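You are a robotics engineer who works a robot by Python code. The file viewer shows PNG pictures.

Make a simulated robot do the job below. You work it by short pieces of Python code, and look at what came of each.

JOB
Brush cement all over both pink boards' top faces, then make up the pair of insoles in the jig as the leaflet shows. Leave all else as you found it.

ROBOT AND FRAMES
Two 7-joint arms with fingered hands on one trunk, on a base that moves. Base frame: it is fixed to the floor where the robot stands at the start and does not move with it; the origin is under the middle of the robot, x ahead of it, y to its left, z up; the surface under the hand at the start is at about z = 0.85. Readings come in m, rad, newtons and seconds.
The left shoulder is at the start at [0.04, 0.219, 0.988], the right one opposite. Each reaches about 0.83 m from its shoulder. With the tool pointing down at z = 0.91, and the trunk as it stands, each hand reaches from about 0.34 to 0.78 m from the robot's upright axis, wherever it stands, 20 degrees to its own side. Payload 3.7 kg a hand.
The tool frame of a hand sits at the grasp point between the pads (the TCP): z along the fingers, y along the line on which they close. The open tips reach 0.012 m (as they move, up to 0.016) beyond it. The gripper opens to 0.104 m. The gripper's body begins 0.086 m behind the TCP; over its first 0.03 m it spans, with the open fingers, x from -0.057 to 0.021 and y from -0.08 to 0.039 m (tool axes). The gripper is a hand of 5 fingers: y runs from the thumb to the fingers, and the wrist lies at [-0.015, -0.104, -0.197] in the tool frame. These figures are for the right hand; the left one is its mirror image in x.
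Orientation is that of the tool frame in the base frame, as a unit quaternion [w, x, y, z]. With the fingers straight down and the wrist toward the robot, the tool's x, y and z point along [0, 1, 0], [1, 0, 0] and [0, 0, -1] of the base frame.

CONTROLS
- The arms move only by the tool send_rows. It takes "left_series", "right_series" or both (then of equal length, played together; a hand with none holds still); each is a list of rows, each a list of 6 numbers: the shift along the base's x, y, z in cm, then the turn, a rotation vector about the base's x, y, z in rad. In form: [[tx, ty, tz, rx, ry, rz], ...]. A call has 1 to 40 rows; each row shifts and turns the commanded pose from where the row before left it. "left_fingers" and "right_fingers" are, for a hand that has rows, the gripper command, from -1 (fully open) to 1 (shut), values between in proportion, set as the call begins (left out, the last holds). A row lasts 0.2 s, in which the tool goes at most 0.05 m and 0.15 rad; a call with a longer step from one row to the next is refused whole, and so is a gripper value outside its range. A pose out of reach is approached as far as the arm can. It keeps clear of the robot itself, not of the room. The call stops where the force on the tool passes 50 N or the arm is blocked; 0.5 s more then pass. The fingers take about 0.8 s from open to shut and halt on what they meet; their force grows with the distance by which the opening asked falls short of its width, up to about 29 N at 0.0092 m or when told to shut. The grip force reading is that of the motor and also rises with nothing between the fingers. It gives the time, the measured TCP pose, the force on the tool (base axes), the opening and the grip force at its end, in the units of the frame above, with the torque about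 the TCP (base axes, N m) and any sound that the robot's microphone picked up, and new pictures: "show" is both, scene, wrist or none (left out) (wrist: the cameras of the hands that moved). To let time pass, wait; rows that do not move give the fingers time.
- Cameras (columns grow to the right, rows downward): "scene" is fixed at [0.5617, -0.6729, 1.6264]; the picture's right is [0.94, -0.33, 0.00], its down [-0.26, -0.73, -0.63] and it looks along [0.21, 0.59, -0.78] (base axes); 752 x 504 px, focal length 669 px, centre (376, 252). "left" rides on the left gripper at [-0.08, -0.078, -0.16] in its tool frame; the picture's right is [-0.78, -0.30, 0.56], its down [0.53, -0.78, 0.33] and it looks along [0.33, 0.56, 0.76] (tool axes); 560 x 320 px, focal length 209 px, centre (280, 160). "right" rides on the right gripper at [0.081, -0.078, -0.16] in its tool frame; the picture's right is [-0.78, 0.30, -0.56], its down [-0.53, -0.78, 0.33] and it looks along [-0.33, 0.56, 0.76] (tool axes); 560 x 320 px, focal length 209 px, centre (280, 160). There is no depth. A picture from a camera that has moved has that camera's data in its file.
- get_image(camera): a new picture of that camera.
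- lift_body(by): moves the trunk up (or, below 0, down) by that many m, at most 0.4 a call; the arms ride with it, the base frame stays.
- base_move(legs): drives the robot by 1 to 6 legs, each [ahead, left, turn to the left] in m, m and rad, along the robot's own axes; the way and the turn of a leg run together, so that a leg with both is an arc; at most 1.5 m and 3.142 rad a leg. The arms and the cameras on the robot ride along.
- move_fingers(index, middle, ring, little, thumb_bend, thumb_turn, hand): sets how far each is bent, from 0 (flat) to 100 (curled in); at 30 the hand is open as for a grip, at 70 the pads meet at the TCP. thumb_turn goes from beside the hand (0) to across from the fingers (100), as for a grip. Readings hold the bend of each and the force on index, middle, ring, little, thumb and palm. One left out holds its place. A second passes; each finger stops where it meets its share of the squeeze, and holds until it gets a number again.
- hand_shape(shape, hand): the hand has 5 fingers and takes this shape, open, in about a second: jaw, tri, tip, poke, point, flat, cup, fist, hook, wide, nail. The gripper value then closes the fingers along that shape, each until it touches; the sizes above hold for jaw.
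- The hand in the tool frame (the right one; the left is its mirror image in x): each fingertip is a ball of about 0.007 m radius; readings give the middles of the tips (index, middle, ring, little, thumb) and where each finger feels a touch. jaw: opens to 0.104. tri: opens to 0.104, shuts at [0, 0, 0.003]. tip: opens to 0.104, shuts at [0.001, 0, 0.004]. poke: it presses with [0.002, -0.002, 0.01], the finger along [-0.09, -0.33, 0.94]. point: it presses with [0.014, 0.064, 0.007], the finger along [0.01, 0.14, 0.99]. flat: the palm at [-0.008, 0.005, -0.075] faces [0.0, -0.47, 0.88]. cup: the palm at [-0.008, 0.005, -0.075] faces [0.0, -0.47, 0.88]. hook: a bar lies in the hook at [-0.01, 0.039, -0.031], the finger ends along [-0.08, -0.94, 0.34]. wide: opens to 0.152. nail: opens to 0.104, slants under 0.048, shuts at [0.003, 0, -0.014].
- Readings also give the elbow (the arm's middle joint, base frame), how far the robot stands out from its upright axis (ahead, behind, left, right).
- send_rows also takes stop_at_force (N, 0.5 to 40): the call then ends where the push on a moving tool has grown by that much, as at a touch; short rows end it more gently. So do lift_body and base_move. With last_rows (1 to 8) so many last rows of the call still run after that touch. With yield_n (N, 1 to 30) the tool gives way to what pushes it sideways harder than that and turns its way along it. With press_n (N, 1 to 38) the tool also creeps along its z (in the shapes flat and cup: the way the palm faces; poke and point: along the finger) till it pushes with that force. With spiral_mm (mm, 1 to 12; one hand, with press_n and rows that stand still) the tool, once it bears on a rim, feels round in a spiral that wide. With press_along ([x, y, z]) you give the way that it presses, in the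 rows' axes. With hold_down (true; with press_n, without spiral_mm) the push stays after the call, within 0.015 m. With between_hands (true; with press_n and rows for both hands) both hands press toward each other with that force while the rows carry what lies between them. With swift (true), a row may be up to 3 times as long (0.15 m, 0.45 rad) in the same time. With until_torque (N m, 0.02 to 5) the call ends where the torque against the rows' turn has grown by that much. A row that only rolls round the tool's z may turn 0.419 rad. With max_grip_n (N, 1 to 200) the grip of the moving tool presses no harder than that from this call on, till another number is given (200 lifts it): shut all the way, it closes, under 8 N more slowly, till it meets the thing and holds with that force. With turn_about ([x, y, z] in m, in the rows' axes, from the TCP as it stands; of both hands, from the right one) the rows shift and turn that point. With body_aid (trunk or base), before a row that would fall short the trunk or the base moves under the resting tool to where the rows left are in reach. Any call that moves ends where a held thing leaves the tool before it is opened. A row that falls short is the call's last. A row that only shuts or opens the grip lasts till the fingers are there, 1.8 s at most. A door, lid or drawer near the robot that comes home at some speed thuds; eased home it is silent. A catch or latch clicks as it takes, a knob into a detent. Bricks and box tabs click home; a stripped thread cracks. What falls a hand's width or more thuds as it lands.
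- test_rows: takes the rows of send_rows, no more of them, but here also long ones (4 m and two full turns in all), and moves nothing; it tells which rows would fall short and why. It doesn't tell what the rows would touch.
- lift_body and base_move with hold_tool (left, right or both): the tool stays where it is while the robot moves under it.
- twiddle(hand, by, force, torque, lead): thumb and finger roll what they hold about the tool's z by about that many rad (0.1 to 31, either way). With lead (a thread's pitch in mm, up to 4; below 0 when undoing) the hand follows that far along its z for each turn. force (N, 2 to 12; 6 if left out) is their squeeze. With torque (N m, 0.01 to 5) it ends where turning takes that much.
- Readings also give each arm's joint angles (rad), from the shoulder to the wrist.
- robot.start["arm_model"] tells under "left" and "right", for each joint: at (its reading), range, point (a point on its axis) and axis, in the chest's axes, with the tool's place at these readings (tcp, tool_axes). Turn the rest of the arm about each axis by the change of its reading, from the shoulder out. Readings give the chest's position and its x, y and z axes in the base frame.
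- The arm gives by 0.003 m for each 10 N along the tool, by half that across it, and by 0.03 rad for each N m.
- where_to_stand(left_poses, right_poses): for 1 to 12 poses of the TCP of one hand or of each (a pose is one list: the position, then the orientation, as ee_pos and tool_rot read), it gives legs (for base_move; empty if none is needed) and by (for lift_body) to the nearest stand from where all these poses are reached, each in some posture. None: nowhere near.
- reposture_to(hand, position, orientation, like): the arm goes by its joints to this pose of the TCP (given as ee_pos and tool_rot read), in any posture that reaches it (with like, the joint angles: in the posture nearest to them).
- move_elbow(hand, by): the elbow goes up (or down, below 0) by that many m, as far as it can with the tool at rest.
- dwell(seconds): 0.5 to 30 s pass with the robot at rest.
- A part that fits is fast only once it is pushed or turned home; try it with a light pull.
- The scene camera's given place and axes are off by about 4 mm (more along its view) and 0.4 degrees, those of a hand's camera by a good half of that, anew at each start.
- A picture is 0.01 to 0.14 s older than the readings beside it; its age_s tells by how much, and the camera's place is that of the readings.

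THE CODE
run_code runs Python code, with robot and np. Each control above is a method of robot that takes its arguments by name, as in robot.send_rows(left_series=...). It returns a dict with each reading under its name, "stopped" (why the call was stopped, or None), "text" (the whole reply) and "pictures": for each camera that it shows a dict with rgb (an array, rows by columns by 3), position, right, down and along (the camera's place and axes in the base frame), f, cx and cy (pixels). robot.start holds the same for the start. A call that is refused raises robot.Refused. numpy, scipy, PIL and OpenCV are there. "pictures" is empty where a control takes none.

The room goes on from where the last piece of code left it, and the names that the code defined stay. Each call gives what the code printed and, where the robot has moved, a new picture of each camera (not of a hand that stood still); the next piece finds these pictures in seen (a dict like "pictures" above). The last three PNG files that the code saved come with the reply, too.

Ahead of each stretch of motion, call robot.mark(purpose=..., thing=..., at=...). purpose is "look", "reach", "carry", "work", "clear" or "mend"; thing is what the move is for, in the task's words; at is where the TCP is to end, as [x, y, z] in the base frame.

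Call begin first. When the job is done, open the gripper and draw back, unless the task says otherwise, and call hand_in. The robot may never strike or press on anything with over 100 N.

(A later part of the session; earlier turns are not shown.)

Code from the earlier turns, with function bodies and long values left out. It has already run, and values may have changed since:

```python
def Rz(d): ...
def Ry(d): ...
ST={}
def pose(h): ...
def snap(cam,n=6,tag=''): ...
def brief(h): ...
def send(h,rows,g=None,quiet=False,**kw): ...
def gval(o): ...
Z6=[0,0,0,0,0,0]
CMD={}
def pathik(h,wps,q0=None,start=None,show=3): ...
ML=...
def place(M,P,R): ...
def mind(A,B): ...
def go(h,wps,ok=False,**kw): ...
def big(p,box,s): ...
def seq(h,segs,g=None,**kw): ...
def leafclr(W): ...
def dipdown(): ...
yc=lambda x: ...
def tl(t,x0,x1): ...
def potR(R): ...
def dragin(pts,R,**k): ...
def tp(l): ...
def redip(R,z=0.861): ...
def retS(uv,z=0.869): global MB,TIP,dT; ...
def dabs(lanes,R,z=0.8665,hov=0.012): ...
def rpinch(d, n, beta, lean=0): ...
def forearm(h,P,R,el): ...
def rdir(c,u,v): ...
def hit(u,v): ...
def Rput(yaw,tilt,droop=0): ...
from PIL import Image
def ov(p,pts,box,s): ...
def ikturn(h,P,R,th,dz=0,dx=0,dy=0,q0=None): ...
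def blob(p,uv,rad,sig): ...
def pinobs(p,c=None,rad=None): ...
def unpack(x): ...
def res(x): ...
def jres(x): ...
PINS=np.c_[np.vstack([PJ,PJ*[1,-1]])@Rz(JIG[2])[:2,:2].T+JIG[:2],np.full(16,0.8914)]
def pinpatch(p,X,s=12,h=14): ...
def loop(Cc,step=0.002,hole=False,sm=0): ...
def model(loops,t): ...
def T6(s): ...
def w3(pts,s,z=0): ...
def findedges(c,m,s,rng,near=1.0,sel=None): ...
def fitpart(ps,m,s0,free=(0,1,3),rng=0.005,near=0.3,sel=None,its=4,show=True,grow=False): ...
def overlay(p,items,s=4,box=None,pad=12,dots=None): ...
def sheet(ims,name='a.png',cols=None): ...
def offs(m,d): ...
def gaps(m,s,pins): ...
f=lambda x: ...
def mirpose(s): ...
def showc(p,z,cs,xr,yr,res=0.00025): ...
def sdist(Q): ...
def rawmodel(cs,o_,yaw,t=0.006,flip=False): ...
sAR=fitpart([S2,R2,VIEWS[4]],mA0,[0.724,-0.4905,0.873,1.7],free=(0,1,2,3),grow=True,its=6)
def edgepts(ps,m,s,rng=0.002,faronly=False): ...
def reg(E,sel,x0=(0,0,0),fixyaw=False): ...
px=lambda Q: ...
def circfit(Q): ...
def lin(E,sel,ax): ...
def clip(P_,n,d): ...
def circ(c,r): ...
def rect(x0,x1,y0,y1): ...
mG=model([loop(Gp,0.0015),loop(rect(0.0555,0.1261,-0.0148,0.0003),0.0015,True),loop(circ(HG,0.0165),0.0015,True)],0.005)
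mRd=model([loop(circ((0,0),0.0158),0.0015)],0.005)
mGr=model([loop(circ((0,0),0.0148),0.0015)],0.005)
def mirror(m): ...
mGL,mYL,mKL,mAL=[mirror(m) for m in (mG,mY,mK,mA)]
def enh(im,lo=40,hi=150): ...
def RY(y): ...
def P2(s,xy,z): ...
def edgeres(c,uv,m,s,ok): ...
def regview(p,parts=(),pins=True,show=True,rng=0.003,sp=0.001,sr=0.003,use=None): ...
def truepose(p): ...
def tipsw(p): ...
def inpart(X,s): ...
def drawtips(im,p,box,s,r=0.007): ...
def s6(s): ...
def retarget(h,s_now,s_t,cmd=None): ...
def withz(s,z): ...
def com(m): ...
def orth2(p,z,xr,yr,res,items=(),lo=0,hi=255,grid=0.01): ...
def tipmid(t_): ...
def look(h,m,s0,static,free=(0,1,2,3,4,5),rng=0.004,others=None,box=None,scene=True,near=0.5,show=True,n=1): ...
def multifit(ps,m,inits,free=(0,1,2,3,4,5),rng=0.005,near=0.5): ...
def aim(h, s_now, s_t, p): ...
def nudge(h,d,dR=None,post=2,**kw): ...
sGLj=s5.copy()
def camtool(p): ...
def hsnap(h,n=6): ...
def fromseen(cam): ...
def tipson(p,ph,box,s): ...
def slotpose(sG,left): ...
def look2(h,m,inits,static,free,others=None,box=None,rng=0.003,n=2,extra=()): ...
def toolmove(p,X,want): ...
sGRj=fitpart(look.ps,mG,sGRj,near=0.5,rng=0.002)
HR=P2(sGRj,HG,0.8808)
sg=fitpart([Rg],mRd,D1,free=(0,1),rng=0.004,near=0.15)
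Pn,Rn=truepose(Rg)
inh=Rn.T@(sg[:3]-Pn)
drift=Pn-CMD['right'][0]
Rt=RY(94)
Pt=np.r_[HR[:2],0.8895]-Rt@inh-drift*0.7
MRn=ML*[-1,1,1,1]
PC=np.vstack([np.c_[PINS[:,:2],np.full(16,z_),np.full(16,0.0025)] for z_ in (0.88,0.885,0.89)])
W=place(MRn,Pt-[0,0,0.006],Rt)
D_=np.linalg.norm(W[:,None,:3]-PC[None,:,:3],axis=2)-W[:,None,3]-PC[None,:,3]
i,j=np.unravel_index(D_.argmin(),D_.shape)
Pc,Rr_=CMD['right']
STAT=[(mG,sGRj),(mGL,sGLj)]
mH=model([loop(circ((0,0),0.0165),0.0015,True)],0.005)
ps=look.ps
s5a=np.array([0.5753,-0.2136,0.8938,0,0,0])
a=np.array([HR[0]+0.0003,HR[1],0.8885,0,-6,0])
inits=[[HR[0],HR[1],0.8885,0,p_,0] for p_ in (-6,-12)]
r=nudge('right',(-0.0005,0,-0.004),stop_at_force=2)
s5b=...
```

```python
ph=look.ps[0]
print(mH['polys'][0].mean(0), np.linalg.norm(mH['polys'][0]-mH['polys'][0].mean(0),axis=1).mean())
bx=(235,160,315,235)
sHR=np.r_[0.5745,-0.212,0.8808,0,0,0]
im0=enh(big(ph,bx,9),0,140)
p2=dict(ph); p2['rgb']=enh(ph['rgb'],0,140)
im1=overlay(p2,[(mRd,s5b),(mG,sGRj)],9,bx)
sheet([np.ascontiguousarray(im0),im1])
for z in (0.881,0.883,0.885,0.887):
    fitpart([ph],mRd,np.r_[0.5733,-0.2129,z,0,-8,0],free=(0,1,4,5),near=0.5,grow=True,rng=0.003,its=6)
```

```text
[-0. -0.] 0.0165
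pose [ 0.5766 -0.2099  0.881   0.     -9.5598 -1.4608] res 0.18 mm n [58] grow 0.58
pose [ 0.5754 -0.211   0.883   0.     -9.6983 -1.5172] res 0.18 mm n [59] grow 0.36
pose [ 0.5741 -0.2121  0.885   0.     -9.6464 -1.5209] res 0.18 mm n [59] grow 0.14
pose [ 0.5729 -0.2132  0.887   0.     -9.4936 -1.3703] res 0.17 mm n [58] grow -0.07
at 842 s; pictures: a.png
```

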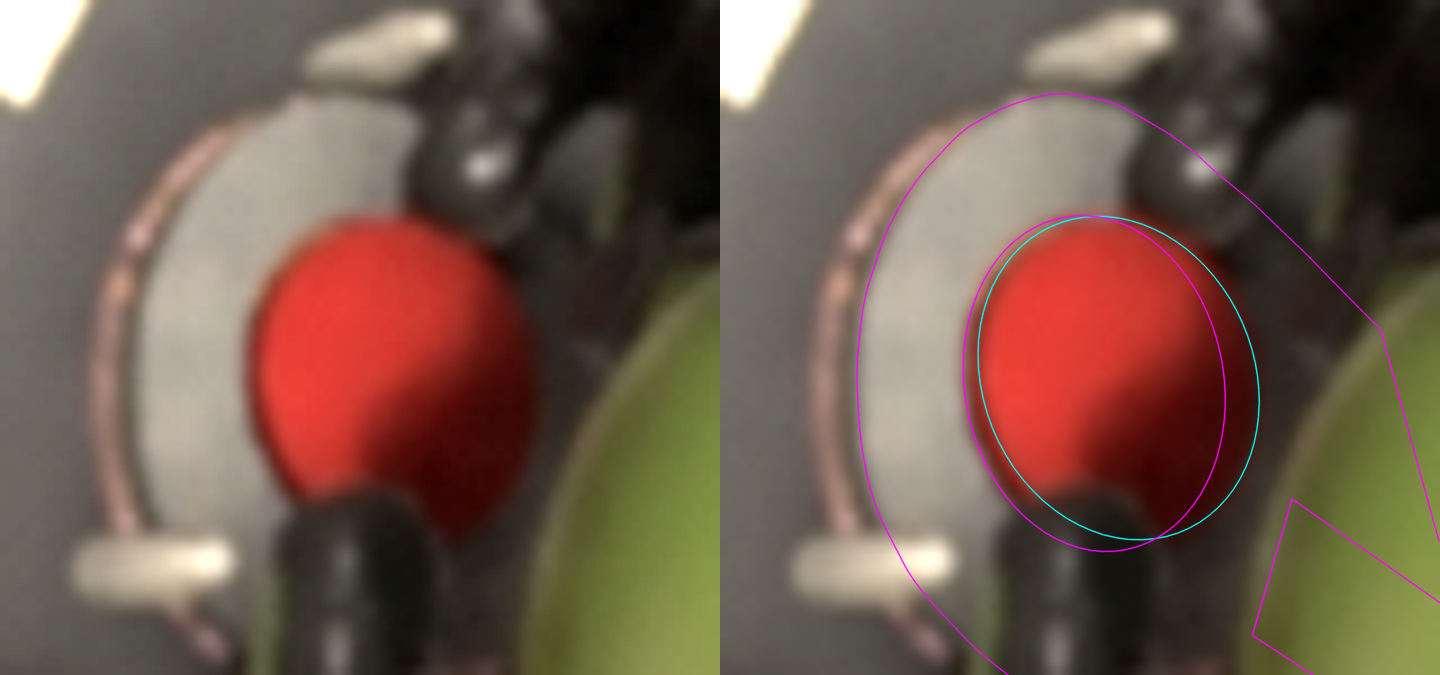

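```python
P,R=pose('right')
robot.mark(purpose='clear',thing='red disc',at=list(P+[0,0,0.035]))
rows=[[0,0,0.03,0,0,0],Z6,Z6,[0,0,0.3,0,0,0],[0,0,0.8,0,0,0],[0,0,1.4,0,0,0],[0,0,1.0,0,0,0]]
r=send('right',rows,gval(0.046),max_grip_n=200)
CMD['right']=None
ph=hsnap('right',2); regview(ph,STAT); pl=hsnap('left',2); regview(pl,STAT)
sD1=multifit([ph,pl],mRd,[np.r_[0.5745,-0.212,0.881,0,0,0],np.r_[0.5745,-0.212,0.884,0,-6,0]],free=(0,1,2,4,5),rng=0.003)
sheet([overlay(ph,[(mRd,sD1)],650,pad=25),overlay(pl,[(mRd,sD1)],650,pad=25)])
```

```text
t844.3 stop: None right P[ 0.5753 -0.2041  0.9107] F[-0.4  0.3  0.7] open 0.0461 grip 0.0 ff[0.1, 0.0, 0.0, 0.1, 0.1, 0.0] q[ 1.36  0.81 -1.2   2.17  1.68 -1.19 -0.34]
right dv mm [0.96 0.82 0.13] deg [-0.04 -0.37  0.05] pins [3, 7, 11, 15] px 0.23 edges [229, 197]
left dv mm [-0.21 -0.93 -0.77] deg [ 0.24 -0.03  0.07] pins [2, 3, 6, 7, 8, 15] px 0.18 edges [352, 297]
score 54 [ 0.5739 -0.2121  0.8809  0.     -1.1799  2.1851]
at 844 s; pictures: scene, right, a.png
```

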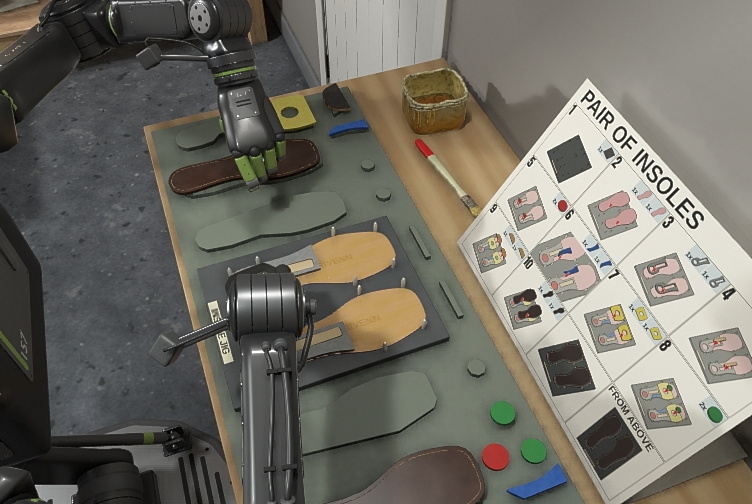

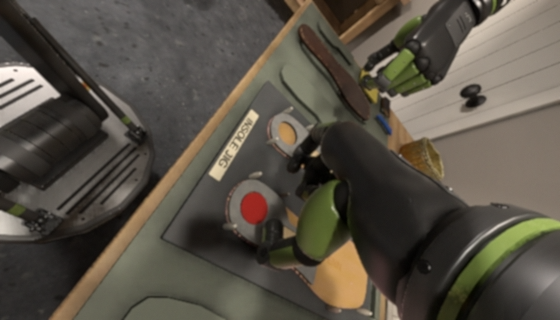

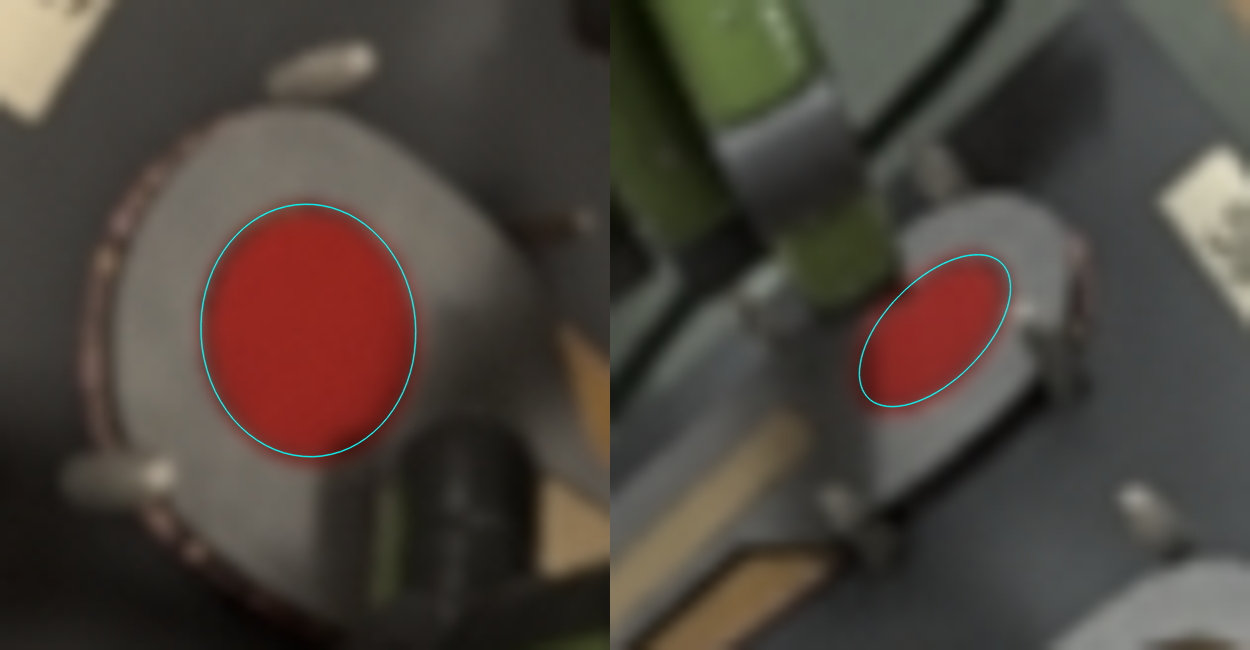

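```python
S=snap('scene',6)
print(np.round(MRn,4)); print(PC.shape, np.round(PINS,4))
print(ST['right_fingertips'], ST['right_opening'])
sD2=fitpart([S],mRd,np.r_[0.7961,-0.4286,0.8637,0,0,0],free=(0,1),near=0.5,grow=True)
Image.fromarray(orth2(S,0.868,(0.66,0.92),(-0.60,-0.30),0.0003,[(mRd,sD2)])).save('a.png')
```

```text
[[ 0.008   0.027  -0.085   0.016 ]
 [ 0.008   0.0156 -0.0924  0.016 ]
 [ 0.008   0.0042 -0.0998  0.016 ]
 [ 0.008  -0.0072 -0.1072  0.016 ]
 [ 0.008  -0.0186 -0.1146  0.016 ]
 [ 0.008  -0.03   -0.122   0.016 ]
 [-0.016   0.027  -0.085   0.016 ]
 [-0.016   0.0156 -0.0924  0.016 ]
 [-0.016   0.0042 -0.0998  0.016 ]
 [-0.016  -0.0072 -0.1072  0.016 ]
 [-0.016  -0.0186 -0.1146  0.016 ]
 [-0.016  -0.03   -0.122   0.016 ]
 [-0.042   0.027  -0.085   0.016 ]
 [-0.042   0.0156 -0.0924  0.016 ]
 [-0.042   0.0042 -0.0998  0.016 ]
 [-0.042  -0.0072 -0.1072  0.016 ]
 [-0.042  -0.0186 -0.1146  0.016 ]
 [-0.042  -0.03   -0.122   0.016 ]
 [-0.011   0.028  -0.08    0.011 ]
 [-0.011   0.0268 -0.0692  0.011 ]
 [-0.011   0.0256 -0.0584  0.011 ]
 [-0.011   0.0244 -0.0476  0.011 ]
 [-0.011   0.0232 -0.0368  0.011 ]
 [-0.011   0.022  -0.026   0.011 ]
 [-0.029   0.028  -0.08    0.011 ]
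 [-0.029   0.0268 -0.0692  0.011 ]
 [-0.029   0.0256 -0.0584  0.011 ]
 [-0.029   0.0244 -0.0476  0.011 ]
 [-0.029   0.0232 -0.0368  0.011 ]
 [-0.029   0.022  -0.026   0.011 ]
 [-0.046   0.028  -0.08    0.011 ]
 [-0.046   0.0268 -0.0692  0.011 ]
 [-0.046   0.0256 -0.0584  0.011 ]
 [-0.046   0.0244 -0.0476  0.011 ]
 [-0.046   0.0232 -0.0368  0.011 ]
 [-0.046   0.022  -0.026   0.011 ]
 [-0.011   0.022  -0.026   0.01  ]
 [-0.011   0.007  -0.033   0.01  ]
 [-0.011  -0.008  -0.04    0.01  ]
 [-0.029   0.022  -0.026   0.01  ]
 [-0.029   0.007  -0.033   0.01  ]
 [-0.029  -0.008  -0.04    0.01  ]
 [-0.046   0.022  -0.026   0.01  ]
 [-0.046   0.007  -0.033   0.01  ]
 [-0.046  -0.008  -0.04    0.01  ]
 [-0.015  -0.04   -0.125   0.04  ]
 [-0.015  -0.0575 -0.1425  0.04  ]
 [-0.015  -0.075  -0.16    0.04  ]
 [-0.015  -0.104  -0.197   0.055 ]
 [ 0.081  -0.078  -0.16    0.024 ]
 [ 0.05   -0.09   -0.17    0.024 ]
 [ 0.01    0.03   -0.08    0.011 ]
 [ 0.009   0.0324 -0.071   0.011 ]
 [ 0.008   0.0348 -0.062   0.011 ]
 [ 0.007   0.0372 -0.053   0.011 ]
 [ 0.006   0.0396 -0.044   0.011 ]
 [ 0.005   0.042  -0.035   0.011 ]
 [ 0.005   0.042  -0.035   0.009 ]
 [ 0.0048  0.0356 -0.0306  0.009 ]
 [ 0.0046  0.0292 -0.0262  0.009 ]
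 [ 0.0044  0.0228 -0.0218  0.009 ]
 [ 0.0042  0.0164 -0.0174  0.009 ]
 [ 0.004   0.01   -0.013   0.009 ]
 [ 0.01   -0.04   -0.09    0.016 ]
 [ 0.0084 -0.04   -0.075   0.016 ]
 [ 0.0068 -0.04   -0.06    0.016 ]
 [ 0.0052 -0.04   -0.045   0.016 ]
 [ 0.0036 -0.04   -0.03    0.016 ]
 [ 0.002  -0.04   -0.015   0.016 ]
 [ 0.002  -0.04   -0.015   0.01  ]
 [ 0.002  -0.0348 -0.0148  0.01  ]
 [ 0.002  -0.0296 -0.0146  0.01  ]
 [ 0.002  -0.0244 -0.0144  0.01  ]
 [ 0.002  -0.0192 -0.0142  0.01  ]
 [ 0.002  -0.014  -0.014   0.01  ]]
(48, 4) [[ 0.7733 -0.0613  0.8914]
 [ 0.7122 -0.0496  0.8914]
 [ 0.5959 -0.0679  0.8914]
 [ 0.5545 -0.0746  0.8914]
 [ 0.7753 -0.1334  0.8914]
 [ 0.715  -0.1445  0.8914]
 [ 0.5976 -0.1321  0.8914]
 [ 0.5562 -0.132   0.8914]
 [ 0.7786 -0.2413  0.8914]
 [ 0.7184 -0.2566  0.8914]
 [ 0.6012 -0.2453  0.8914]
 [ 0.5594 -0.2411  0.8914]
 [ 0.7763 -0.1692  0.8914]
 [ 0.7155 -0.1617  0.8914]
 [ 0.599  -0.1811  0.8914]
 [ 0.5577 -0.1837  0.8914]]
[[0.0014, 0.0302, -0.0139], [-0.0099, -0.004, -0.0469], [-0.0246, -0.0068, -0.0549], [-0.037, -0.007, -0.0626], [0.0009, -0.0316, -0.0148]] 0.0461
pose [ 0.796  -0.4287  0.8637  0.      0.      0.    ] res 0.12 mm n [66] grow -0.02
at 844 s; pictures: a.png
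```

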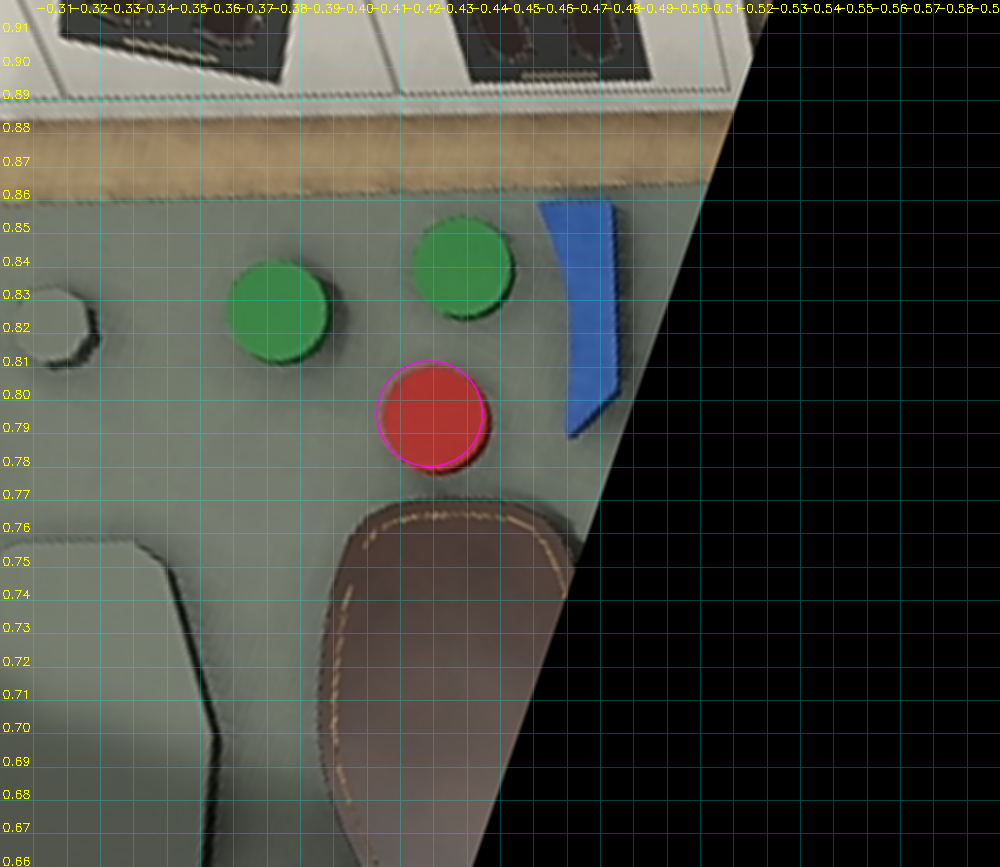

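```python
HL=np.array([0.5714,-0.1008,0.8808])
def tipped(yaw,t):  # raise little-finger side (right hand), rotation about tool y
    R=RY(yaw); return R@Ry(t)
for t in (6,-6): print(t,tipped(94,t))
print(CMD['left'])
Pp=np.array([0.796,-0.4287,0.854])
q,(P_,R_),w=pathik('right',[(np.array([0.70,-0.33,0.96]),RY(10)),(Pp+[0,0,0.05],RY(-60)),(Pp,RY(-60))],show=6); print(w)
for yaw in (-30,-15,0,15,30,94):
    R=RY(yaw)@Ry(6); 
    if (R@[-1,0,0])[2]<0: R=RY(yaw)@Ry(-6)
    P=HL+[0,0,0.004]-R@[0.0015,-0.003,-0.0098]
    q2,_,w=pathik('right',[(Pp+[0,0,0.06],RY(-60)),(P+[0,0,0.04],R),(P,R)],q0=q,start=(P_,R_),show=0)
    print(yaw,np.round(w,3),np.round(q2,2),'pin clr %.4f'%mind(place(MRn,P,R),PC))
```

```text
6 [[-0.9921 -0.0698 -0.1043]
 [-0.0694  0.9976 -0.0073]
 [ 0.1045  0.     -0.9945]]
-6 [[-0.9921 -0.0698  0.1043]
 [-0.0694  0.9976  0.0073]
 [-0.1045  0.     -0.9945]]
(array([0.615, 0.04 , 0.94 ]), array([[ 0.9996,  0.0297,  0.    ],
       [ 0.0297, -0.9996,  0.    ],
       [ 0.    ,  0.    , -1.    ]]))
0 [ 0.5814 -0.2103  0.9131] e0.000 mg0.34 [ 1.36  0.83 -1.2   2.17  1.66 -1.18 -0.28] [ 0.49 -0.58  1.04]
6 [ 0.6425 -0.2719  0.9373] e0.000 mg0.33 [ 1.45  0.97 -1.22  2.18  1.39 -1.21  0.37] [ 0.46 -0.62  1.06]
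12 [ 0.7031 -0.3333  0.9547] e0.000 mg0.44 [ 1.57  0.96 -1.31  2.07  1.16 -1.44  0.98] [ 0.46 -0.61  1.08]
18 [ 0.7598 -0.3915  0.9251] e0.000 mg0.37 [ 1.68  0.83 -1.57  1.83  1.02 -1.63  1.56] [ 0.49 -0.58  1.1 ]
24 [ 0.796  -0.4287  0.854 ] e0.000 mg0.40 [ 1.69  0.68 -1.83  1.53  1.06 -1.61  1.93] [ 0.52 -0.55  1.1 ]
(np.float64(5.408207895195095e-16), np.float64(0.3185208402067914))
-30 [0.    0.246] [ 2.07 -0.16 -1.95  1.9   1.6  -1.58  2.45] pin clr -0.0024
-15 [0.    0.318] [ 2.04 -0.08 -1.92  2.01  1.43 -1.53  2.29] pin clr 0.0037
0 [0.    0.335] [ 2.    0.01 -1.9   2.1   1.26 -1.48  2.1 ] pin clr 0.0009
15 [0.    0.338] [ 1.93  0.11 -1.86  2.17  1.11 -1.42  1.86] pin clr 0.0047
30 [0.    0.294] [ 1.85  0.23 -1.82  2.22  1.01 -1.33  1.58] pin clr 0.0035
94 [0.    0.321] [ 1.57  0.49 -1.58  2.05  1.51 -0.91 -0.09] pin clr -0.0007
at 844 s; pictures: none, as the robot has not moved
```

```python
Rp=RY(-62)
want=np.array([0.0015,-0.001,-0.0098])
Pp=sD2[:3]-Rp@want
print(Pp,leafclr(place(MRn,Pp,Rp)))
robot.mark(purpose='reach',thing='red disc',at=list(Pp))
r=seq('right',[([(np.array([0.69,-0.32,0.935]),RY(15)),(Pp+[0,0,0.04],Rp)],dict(v=0.035,w=0.13)),([(Pp+[0,0,0.018],Rp)],dict(v=0.008))],g=gval(0.044))
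ph=hsnap('right',3)
sG1=fitpart([S],mGr,np.r_[0.8256,-0.3845,0.8725,0,0,0],free=(0,1),near=0.5); sG2=fitpart([S],mGr,np.r_[0.8424,-0.4368,0.8637,0,0,0],free=(0,1),near=0.5)
regview(ph,[(mRd,sD2),(mGr,sG1),(mGr,sG2)],pins=False)
print(truepose(ph)[0],ph['tips'][[0,4]],toolmove(ph,sD2[:3],want))
bx=(165,110,345,270)
sheet([drawtips(overlay(ph,[(mRd,sD2),(mGr,sG1),(mGr,sG2)],5,bx),ph,bx,5)])
```

```text
[ 0.7952 -0.4303  0.8539] 0.07876136723407486
t850.0 stop: None right P[ 0.7959 -0.4318  0.8717] F[-0.3  0.  -0.3] open 0.0437 grip 0.0 ff[0.0, 0.0, 0.0, 0.0, 0.0, 0.1] q[ 1.4   0.69 -1.33  1.53  0.79 -1.87  1.77]
pose [ 0.8255 -0.3845  0.8725  0.      0.      0.    ] res 0.16 mm n [61] 
pose [ 0.8421 -0.4368  0.8637  0.      0.      0.    ] res 0.23 mm n [61] 
right dv mm [-0.07 -0.36 -0.31] deg [ 0.12 -0.    0.07] pins [] px 0.00 edges [56, 61, 61]
[ 0.7962 -0.4324  0.8702] [[-0.0007  0.0287 -0.0144]
 [ 0.0016 -0.0299 -0.0137]] [-0.001   0.0021 -0.0164]
at 850 s; pictures: scene, right, a.png
```

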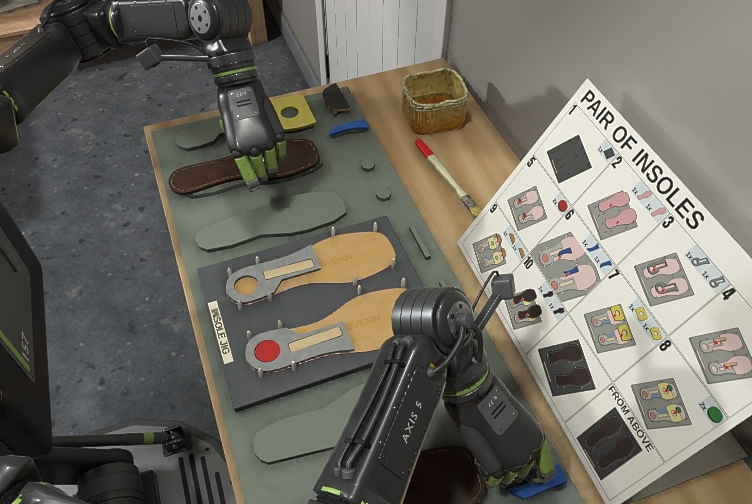

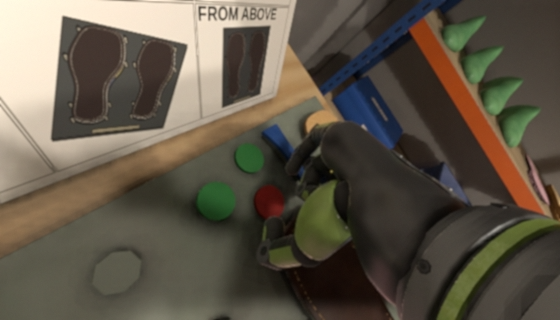

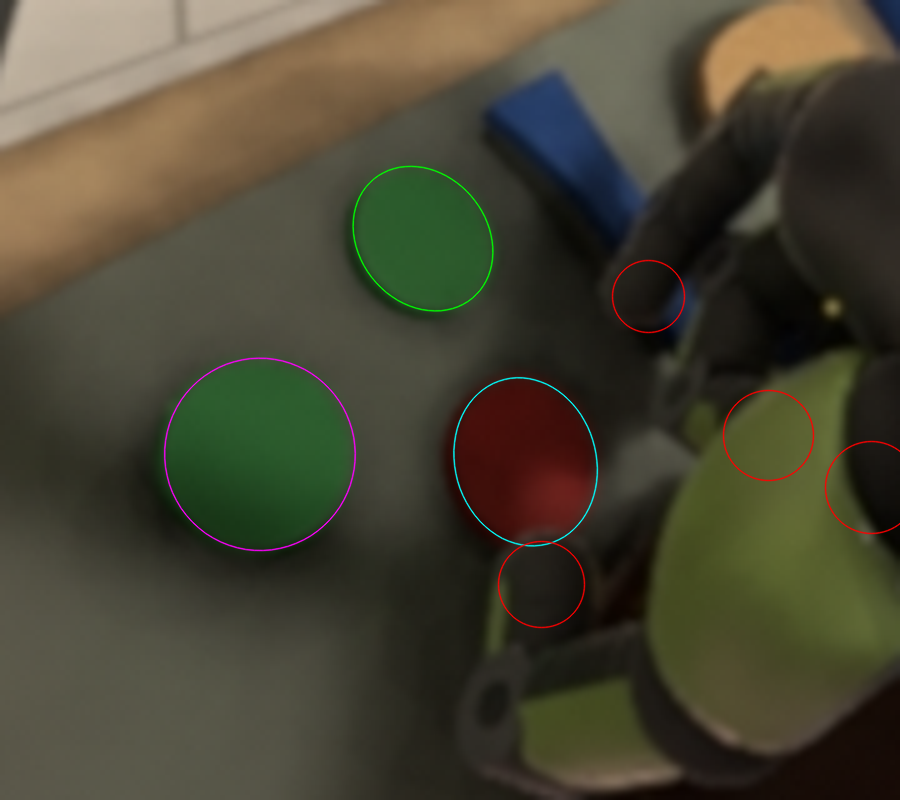

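```python
Pc,Rc=CMD['right']; d=toolmove(ph,sD2[:3],want)
r=go('right',[(Pc+[d[0],d[1],-0.008],Rc),(Pc+d,Rc)],g=gval(0.040),v=0.004,post=2,stop_at_force=2.5,blend=0.004)
ph=hsnap('right',3); regview(ph,[(mRd,sD2),(mGr,sG1),(mGr,sG2)],pins=False)
print(truepose(ph)[0],ph['tips'][[0,4]],toolmove(ph,sD2[:3],want))
sheet([drawtips(overlay(ph,[(mRd,sD2),(mGr,sG1),(mGr,sG2)],5,bx),ph,bx,5)])
```

```text
t851.8 stop: stopped in row 6 (right hand): the force on the tool changed by as much as was asked; the commanded pose now lies on the row's line, as far along as the tool got right P[ 0.7951 -0.4313  0.8575] F[-0.1 -0.8  0.4] open 0.0404 grip 0.1 ff[0.1, 0.1, 0.1, 0.1, 0.1, 0.1] q[ 1.37  0.69 -1.33  1.54  0.78 -1.86  1.78]
right dv mm [-0.79  0.03  0.2 ] deg [ 0.18 -0.04  0.04] pins [] px 0.00 edges [60, 61, 61]
[ 0.7951 -0.4301  0.8565] [[ 0.0024  0.0271 -0.014 ]
 [ 0.0018 -0.028  -0.0151]] [ 0.0001 -0.0002 -0.0026]
at 852 s; pictures: scene, right, a.png
```

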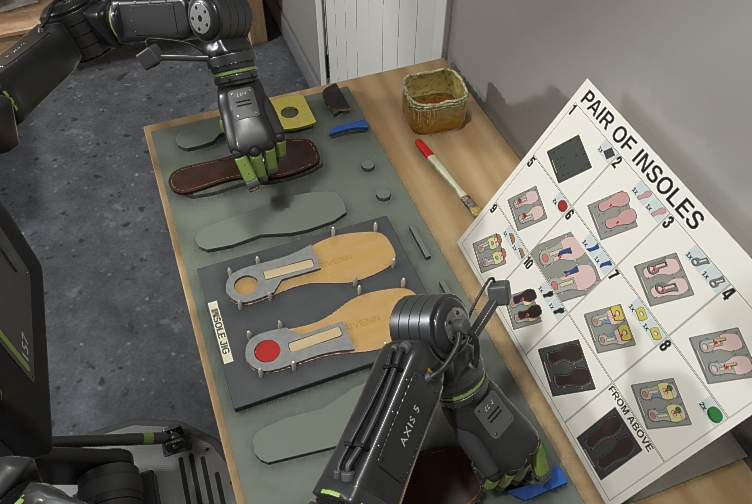

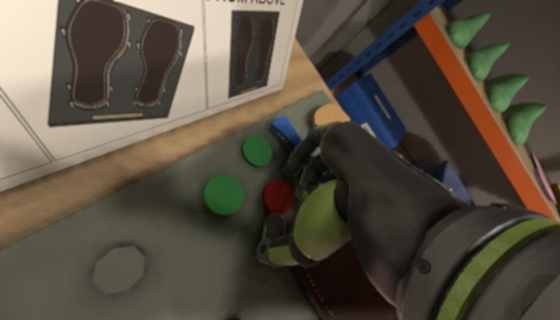

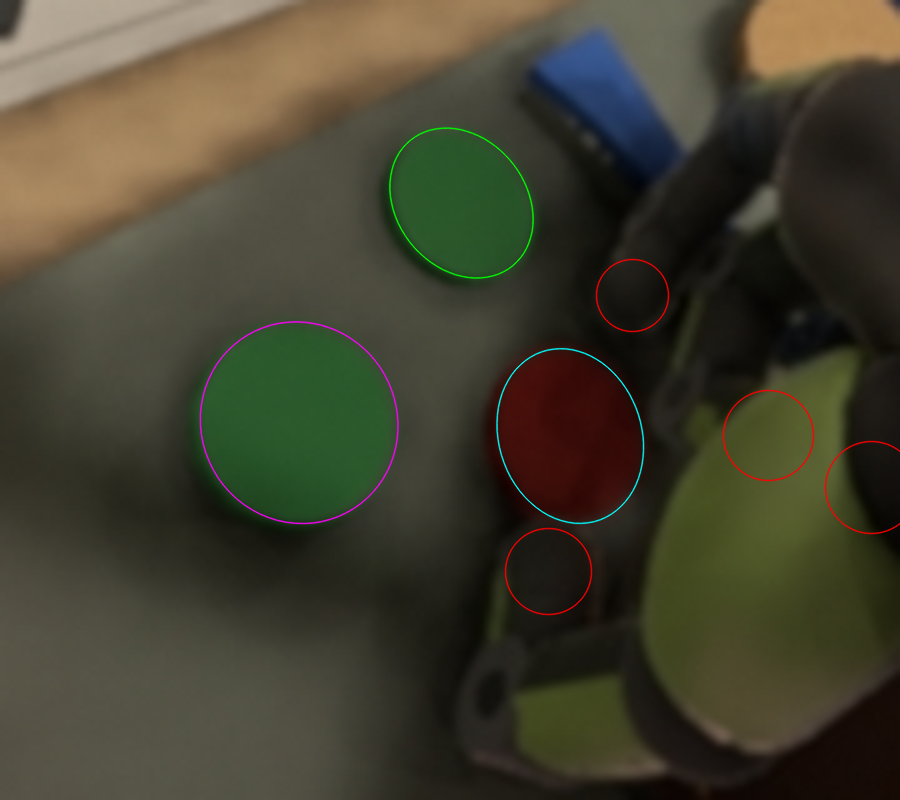

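```python
print(r['text'][:1800])
S2_=snap('scene',4)
bx2=(420,420,600,504)
sheet([big(S,bx2,6),big(S2_,bx2,6)],cols=1)
print(sAR)
```

```text
clock: 851.8
left_ee_pos: [0.6142, 0.0395, 0.9402]
left_tool_rot: [-0.001, 1.0, 0.013, -0.003]
left_wrist_force: [0.0, -0.4, 0.6]
left_ft_torque: [0.01, 0.03, 0.0]
left_opening: 0.0201
left_grasp_force: 0.0
left_shape: nail
left_bend: [72.0, 93.0, 95.0, 96.0, 50.0, 100.0]
left_finger forces: [0.0, 0.0, 0.0, 0.0, 0.1, 0.0]
left_fingertips: [[-0.003, 0.0161, -0.0134], [0.0086, -0.0041, -0.0476], [0.0246, -0.0068, -0.055], [0.0359, -0.0084, -0.061], [-0.0027, -0.0177, -0.0146]]
left_joint angles: [1.326, 1.042, -1.047, 1.943, 1.965, -1.393, -0.651]
left_elbow: [0.4322, 0.3372, 1.0431]
right_ee_pos: [0.7951, -0.4313, 0.8575]
right_tool_rot: [0.0, 0.97, 0.243, 0.0]
right_wrist_force: [-0.1, -0.8, 0.4]
right_ft_torque: [-0.03, -0.03, 0.01]
right_opening: 0.0404
right_grasp_force: 0.1
right_shape: nail
right_bend: [64.0, 93.0, 95.0, 96.0, 43.0, 100.0]
right_finger forces: [0.1, 0.1, 0.1, 0.1, 0.1, 0.1]
right_fingertips: [[0.0024, 0.0271, -0.014], [-0.0099, -0.004, -0.0469], [-0.0246, -0.0068, -0.0549], [-0.0362, -0.0075, -0.0613], [0.0018, -0.028, -0.0151]]
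right_joint angles: [1.372, 0.686, -1.333, 1.538, 0.778, -1.855, 1.785]
right_elbow: [0.5191, -0.552, 1.0279]
right joints allow a turn about the tool's z of: [1.396, -3.142]
trunk travel left (down, up): [-0.312, 0.159]
robot x, y, heading: [0.224, -0.1456, 0.009]
stands out: [0.61, 0.392, 0.56, 0.478]
chest position: [0.2242, -0.1462, 1.0735]
chest axes: [[1.0, 0.0086, -0.0019], [-0.0086, 1.0, -0.0003], [0.0019, 0.0003, 1.0]]
stopped in row 6 (right hand): the force on the tool changed by as much as was asked; the commanded pose now lies on the row's line, as far along as the tool got
[ 0.725  -0.4894  0.8698  1.5807  0.      0.    ]
at 852 s; pictures: a.png
```

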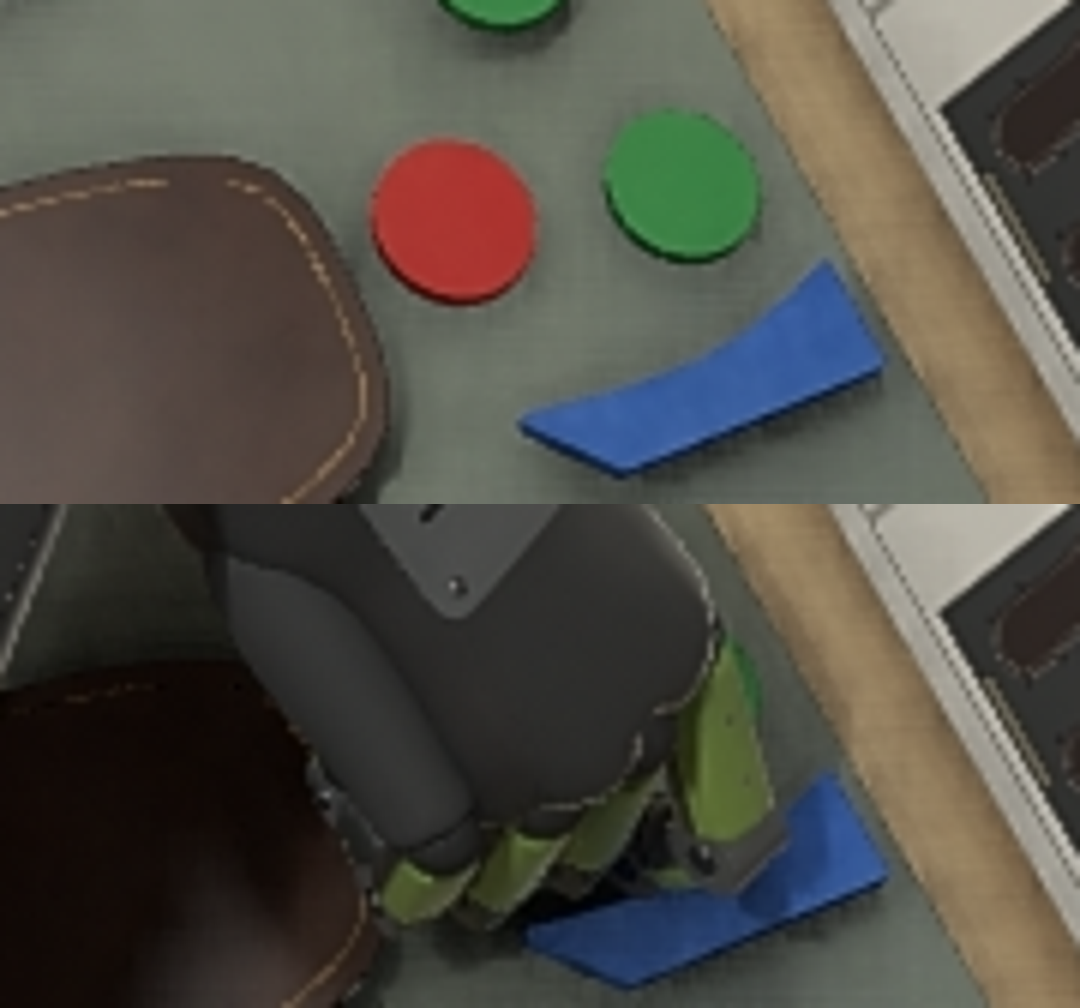

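```python
P0=pose('right')[0]
r=send('right',[Z6,Z6,[0,0,-0.13,0,0,0],[0,0,-0.13,0,0,0],Z6],gval(0.033))
print((pose('right')[0]-P0)*1000)
ph=hsnap('right',3); regview(ph,[(mRd,sD2),(mGr,sG1),(mGr,sG2)],pins=False)
print(truepose(ph)[0],ph['tips'][[0,4]],toolmove(ph,sD2[:3],want))
sheet([drawtips(overlay(ph,[(mRd,sD2),(mGr,sG1),(mGr,sG2)],5,bx),ph,bx,5)])
```

```text
t853.4 stop: None right P[ 0.7948 -0.4311  0.8551] F[ 0.5 -0.9  0. ] open 0.0328 grip 0.0 ff[0.1, 0.0, 0.0, 0.0, 0.0, 0.1] q[ 1.37  0.69 -1.34  1.54  0.78 -1.85  1.79]
[-0.3  0.2 -2.4]
right dv mm [-1.07  0.93 -0.79] deg [0.14 0.   0.11] pins [] px 0.00 edges [57, 61, 61]
[ 0.7949 -0.4298  0.8545] [[ 0.0025  0.0234 -0.0139]
 [ 0.0025 -0.024  -0.015 ]] [ 0.0003 -0.0005 -0.0006]
at 853 s; pictures: scene, right, a.png
```

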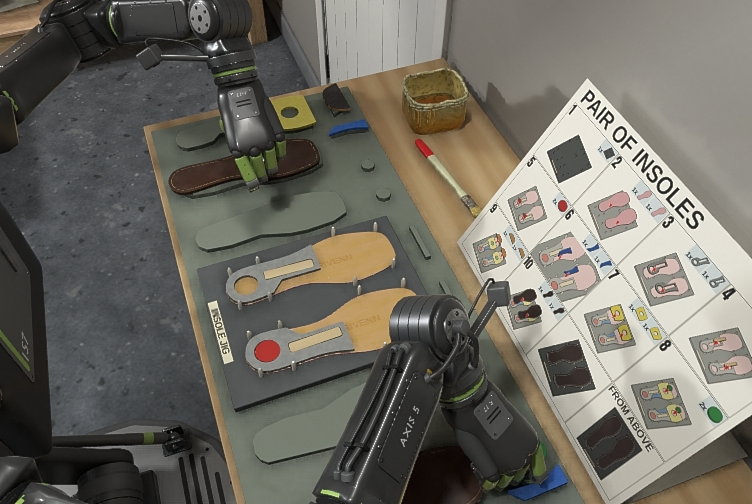

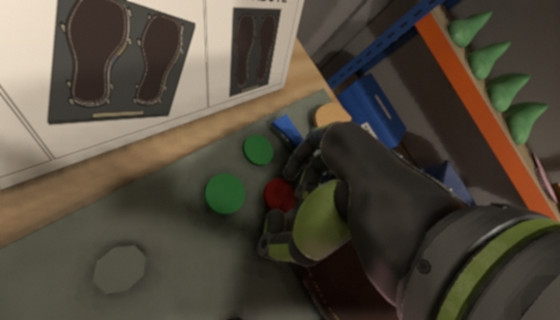

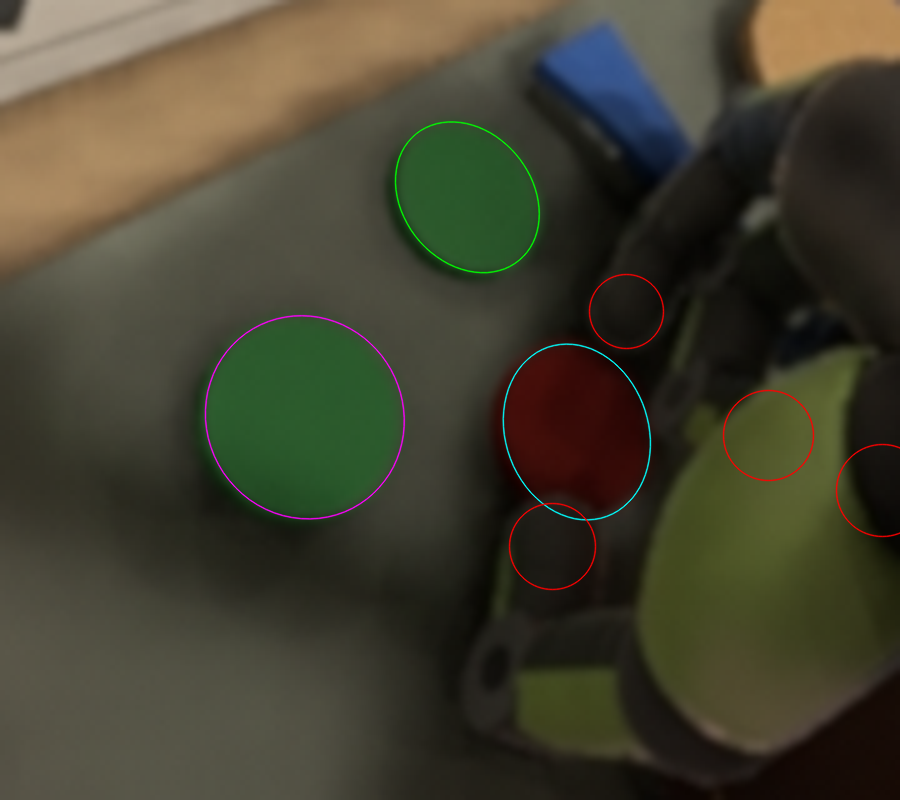

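```python
r=send('right',[Z6]*3,1.0,max_grip_n=5)
print(ST['right_fingertips'])
robot.mark(purpose='carry',thing='red disc',at=[0.571,-0.10,0.875])
if ST['right_opening']>0.02:
    CMD['right']=None
    P,R=pose('right'); CMD['right']=(P,Rp)
    r=go('right',[(P+[0,0,0.03],Rp)],v=0.008)
    ph=hsnap('right',3); Pt,Rt=truepose(ph); X0=Pt+Rt@want
    sd=multifit([ph],mRd,[np.r_[X0,0,0,0]],free=(0,1,4,5),rng=0.005)
    print(Rt.T@(sd[:3]-Pt),ph['tips'][[0,4]])
    sheet([drawtips(overlay(ph,[(mRd,sd)],5,bx),ph,bx,5)])
```

```text
t854.9 stop: None right P[ 0.7947 -0.4311  0.8553] F[-0.4  0.5  0.6] open 0.0262 grip 5.6 ff[4.2, 0.0, 0.0, 0.1, 4.2, 0.1] q[ 1.37  0.69 -1.34  1.54  0.78 -1.85  1.79]
[[0.0029, 0.0198, -0.0133], [-0.0095, -0.0045, -0.0557], [-0.0248, -0.007, -0.063], [-0.036, -0.0077, -0.0679], [0.0017, -0.0218, -0.0153]]
t856.3 stop: None right P[ 0.796  -0.4299  0.8861] F[-0.5  0.1  0.5] open 0.0261 grip 4.6 ff[4.1, 0.0, 0.0, 0.0, 4.0, 0.1] q[ 1.42  0.68 -1.31  1.54  0.8  -1.9   1.75]
score 41 [ 0.7987 -0.4251  0.8958  0.      2.9604 -5.5216]
[ 0.0037 -0.0023 -0.0098] [[ 0.0029  0.0198 -0.0133]
 [ 0.0017 -0.0218 -0.0153]]
at 856 s; pictures: scene, right, a.png
```

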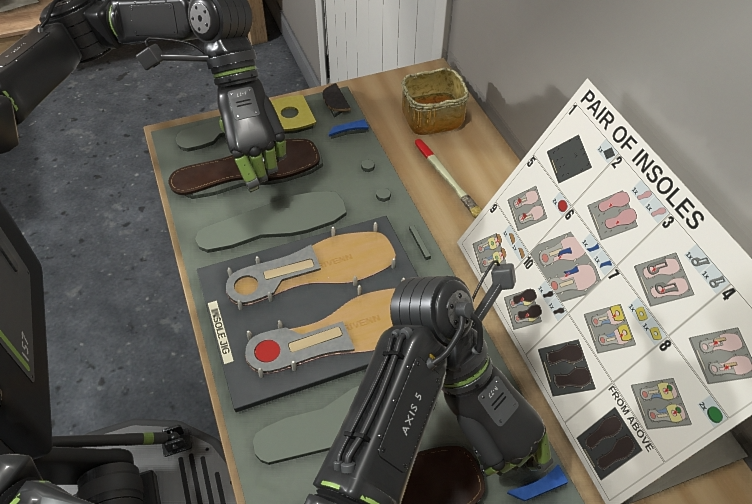

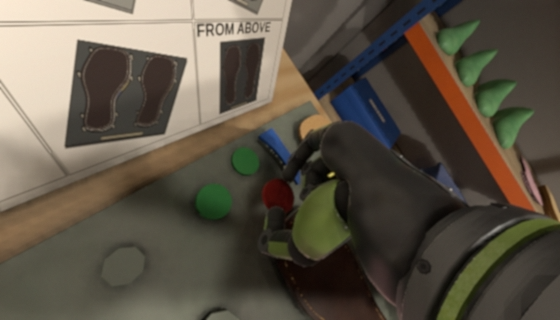

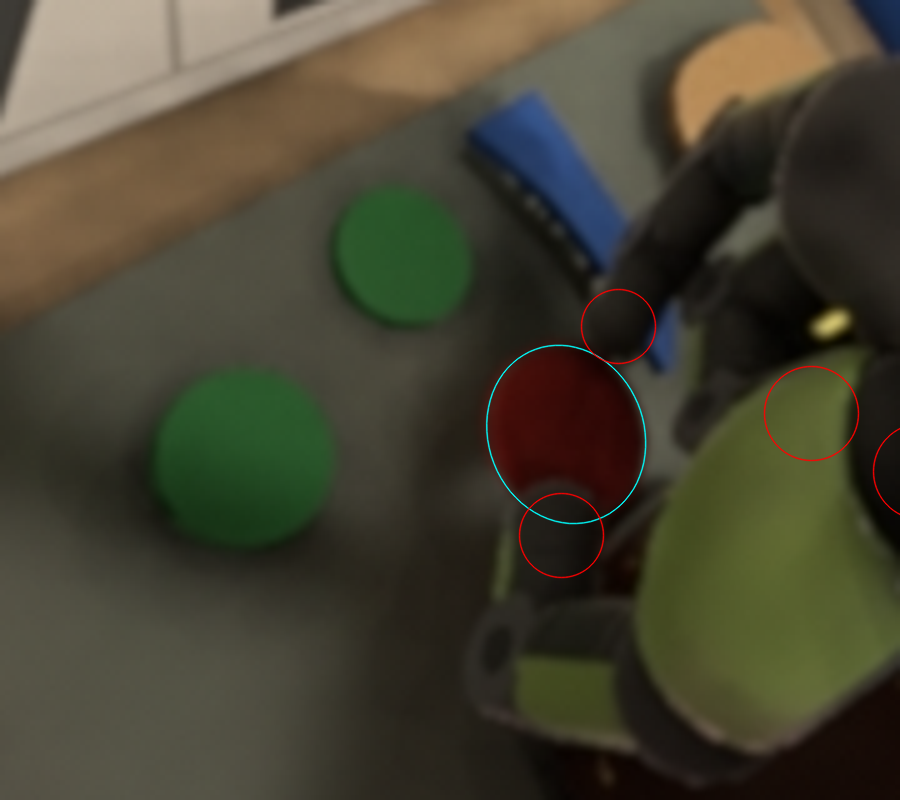

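```python
Rq=RY(13)@Ry(-5); inh=np.array([0.003,-0.001,-0.0087])
Pq=HL+[0,0,0.004]-Rq@inh
print(Pq,'hands clr',mind(place(MRn,Pq,Rq),place(ML,*CMD['left'])),'pins',mind(place(MRn,Pq,Rq),PC))
robot.mark(purpose='carry',thing='red disc',at=list(Pq))
r=seq('right',[([(np.array([0.76,-0.38,0.925]),RY(-45)),(Pq+[0,0,0.045],Rq)],dict(v=0.035,w=0.12)),([(Pq+[0,0,0.008],Rq)],dict(v=0.01))])
X0=HL+[0,0,0.012]
s5=look2('right',mRd,[np.r_[X0,0,0,0],np.r_[X0,0,0,-5]],STAT,(0,1,2,4,5),others='left',box=(215,140,345,260),extra=[(mGL,sGLj)],rng=0.004)
```

```text
[ 0.5732 -0.1042  0.8764] hands clr 0.056735829206121885 pins 0.0031275530062701722
t860.6 stop: None right P[ 0.5751 -0.1034  0.884 ] F[-0.3 -0.6  0.3] open 0.0259 grip 5.4 ff[4.0, 0.0, 0.0, 0.1, 4.0, 0.0] q[ 1.68  0.18 -1.63  2.19  1.02 -1.7   1.75]
right dv mm [1.84 0.32 0.33] deg [-0.01 -0.01  0.03] pins [0, 1, 4, 11] px 0.17 edges [151, 229]
left dv mm [2.33 2.65 0.52] deg [-0.29  0.31 -0.42] pins [9, 15] px 1.30 edges [124, 249]
score 60 [  0.5734  -0.1004   0.892    0.      -8.9206 -17.6092]
tips [[0.0201, 0.0042, 0.0047], [-0.0193, -0.0083, 0.0095]] tcp [ 0.5744 -0.1035  0.8852]
at 861 s; pictures: scene, right, a.png
```

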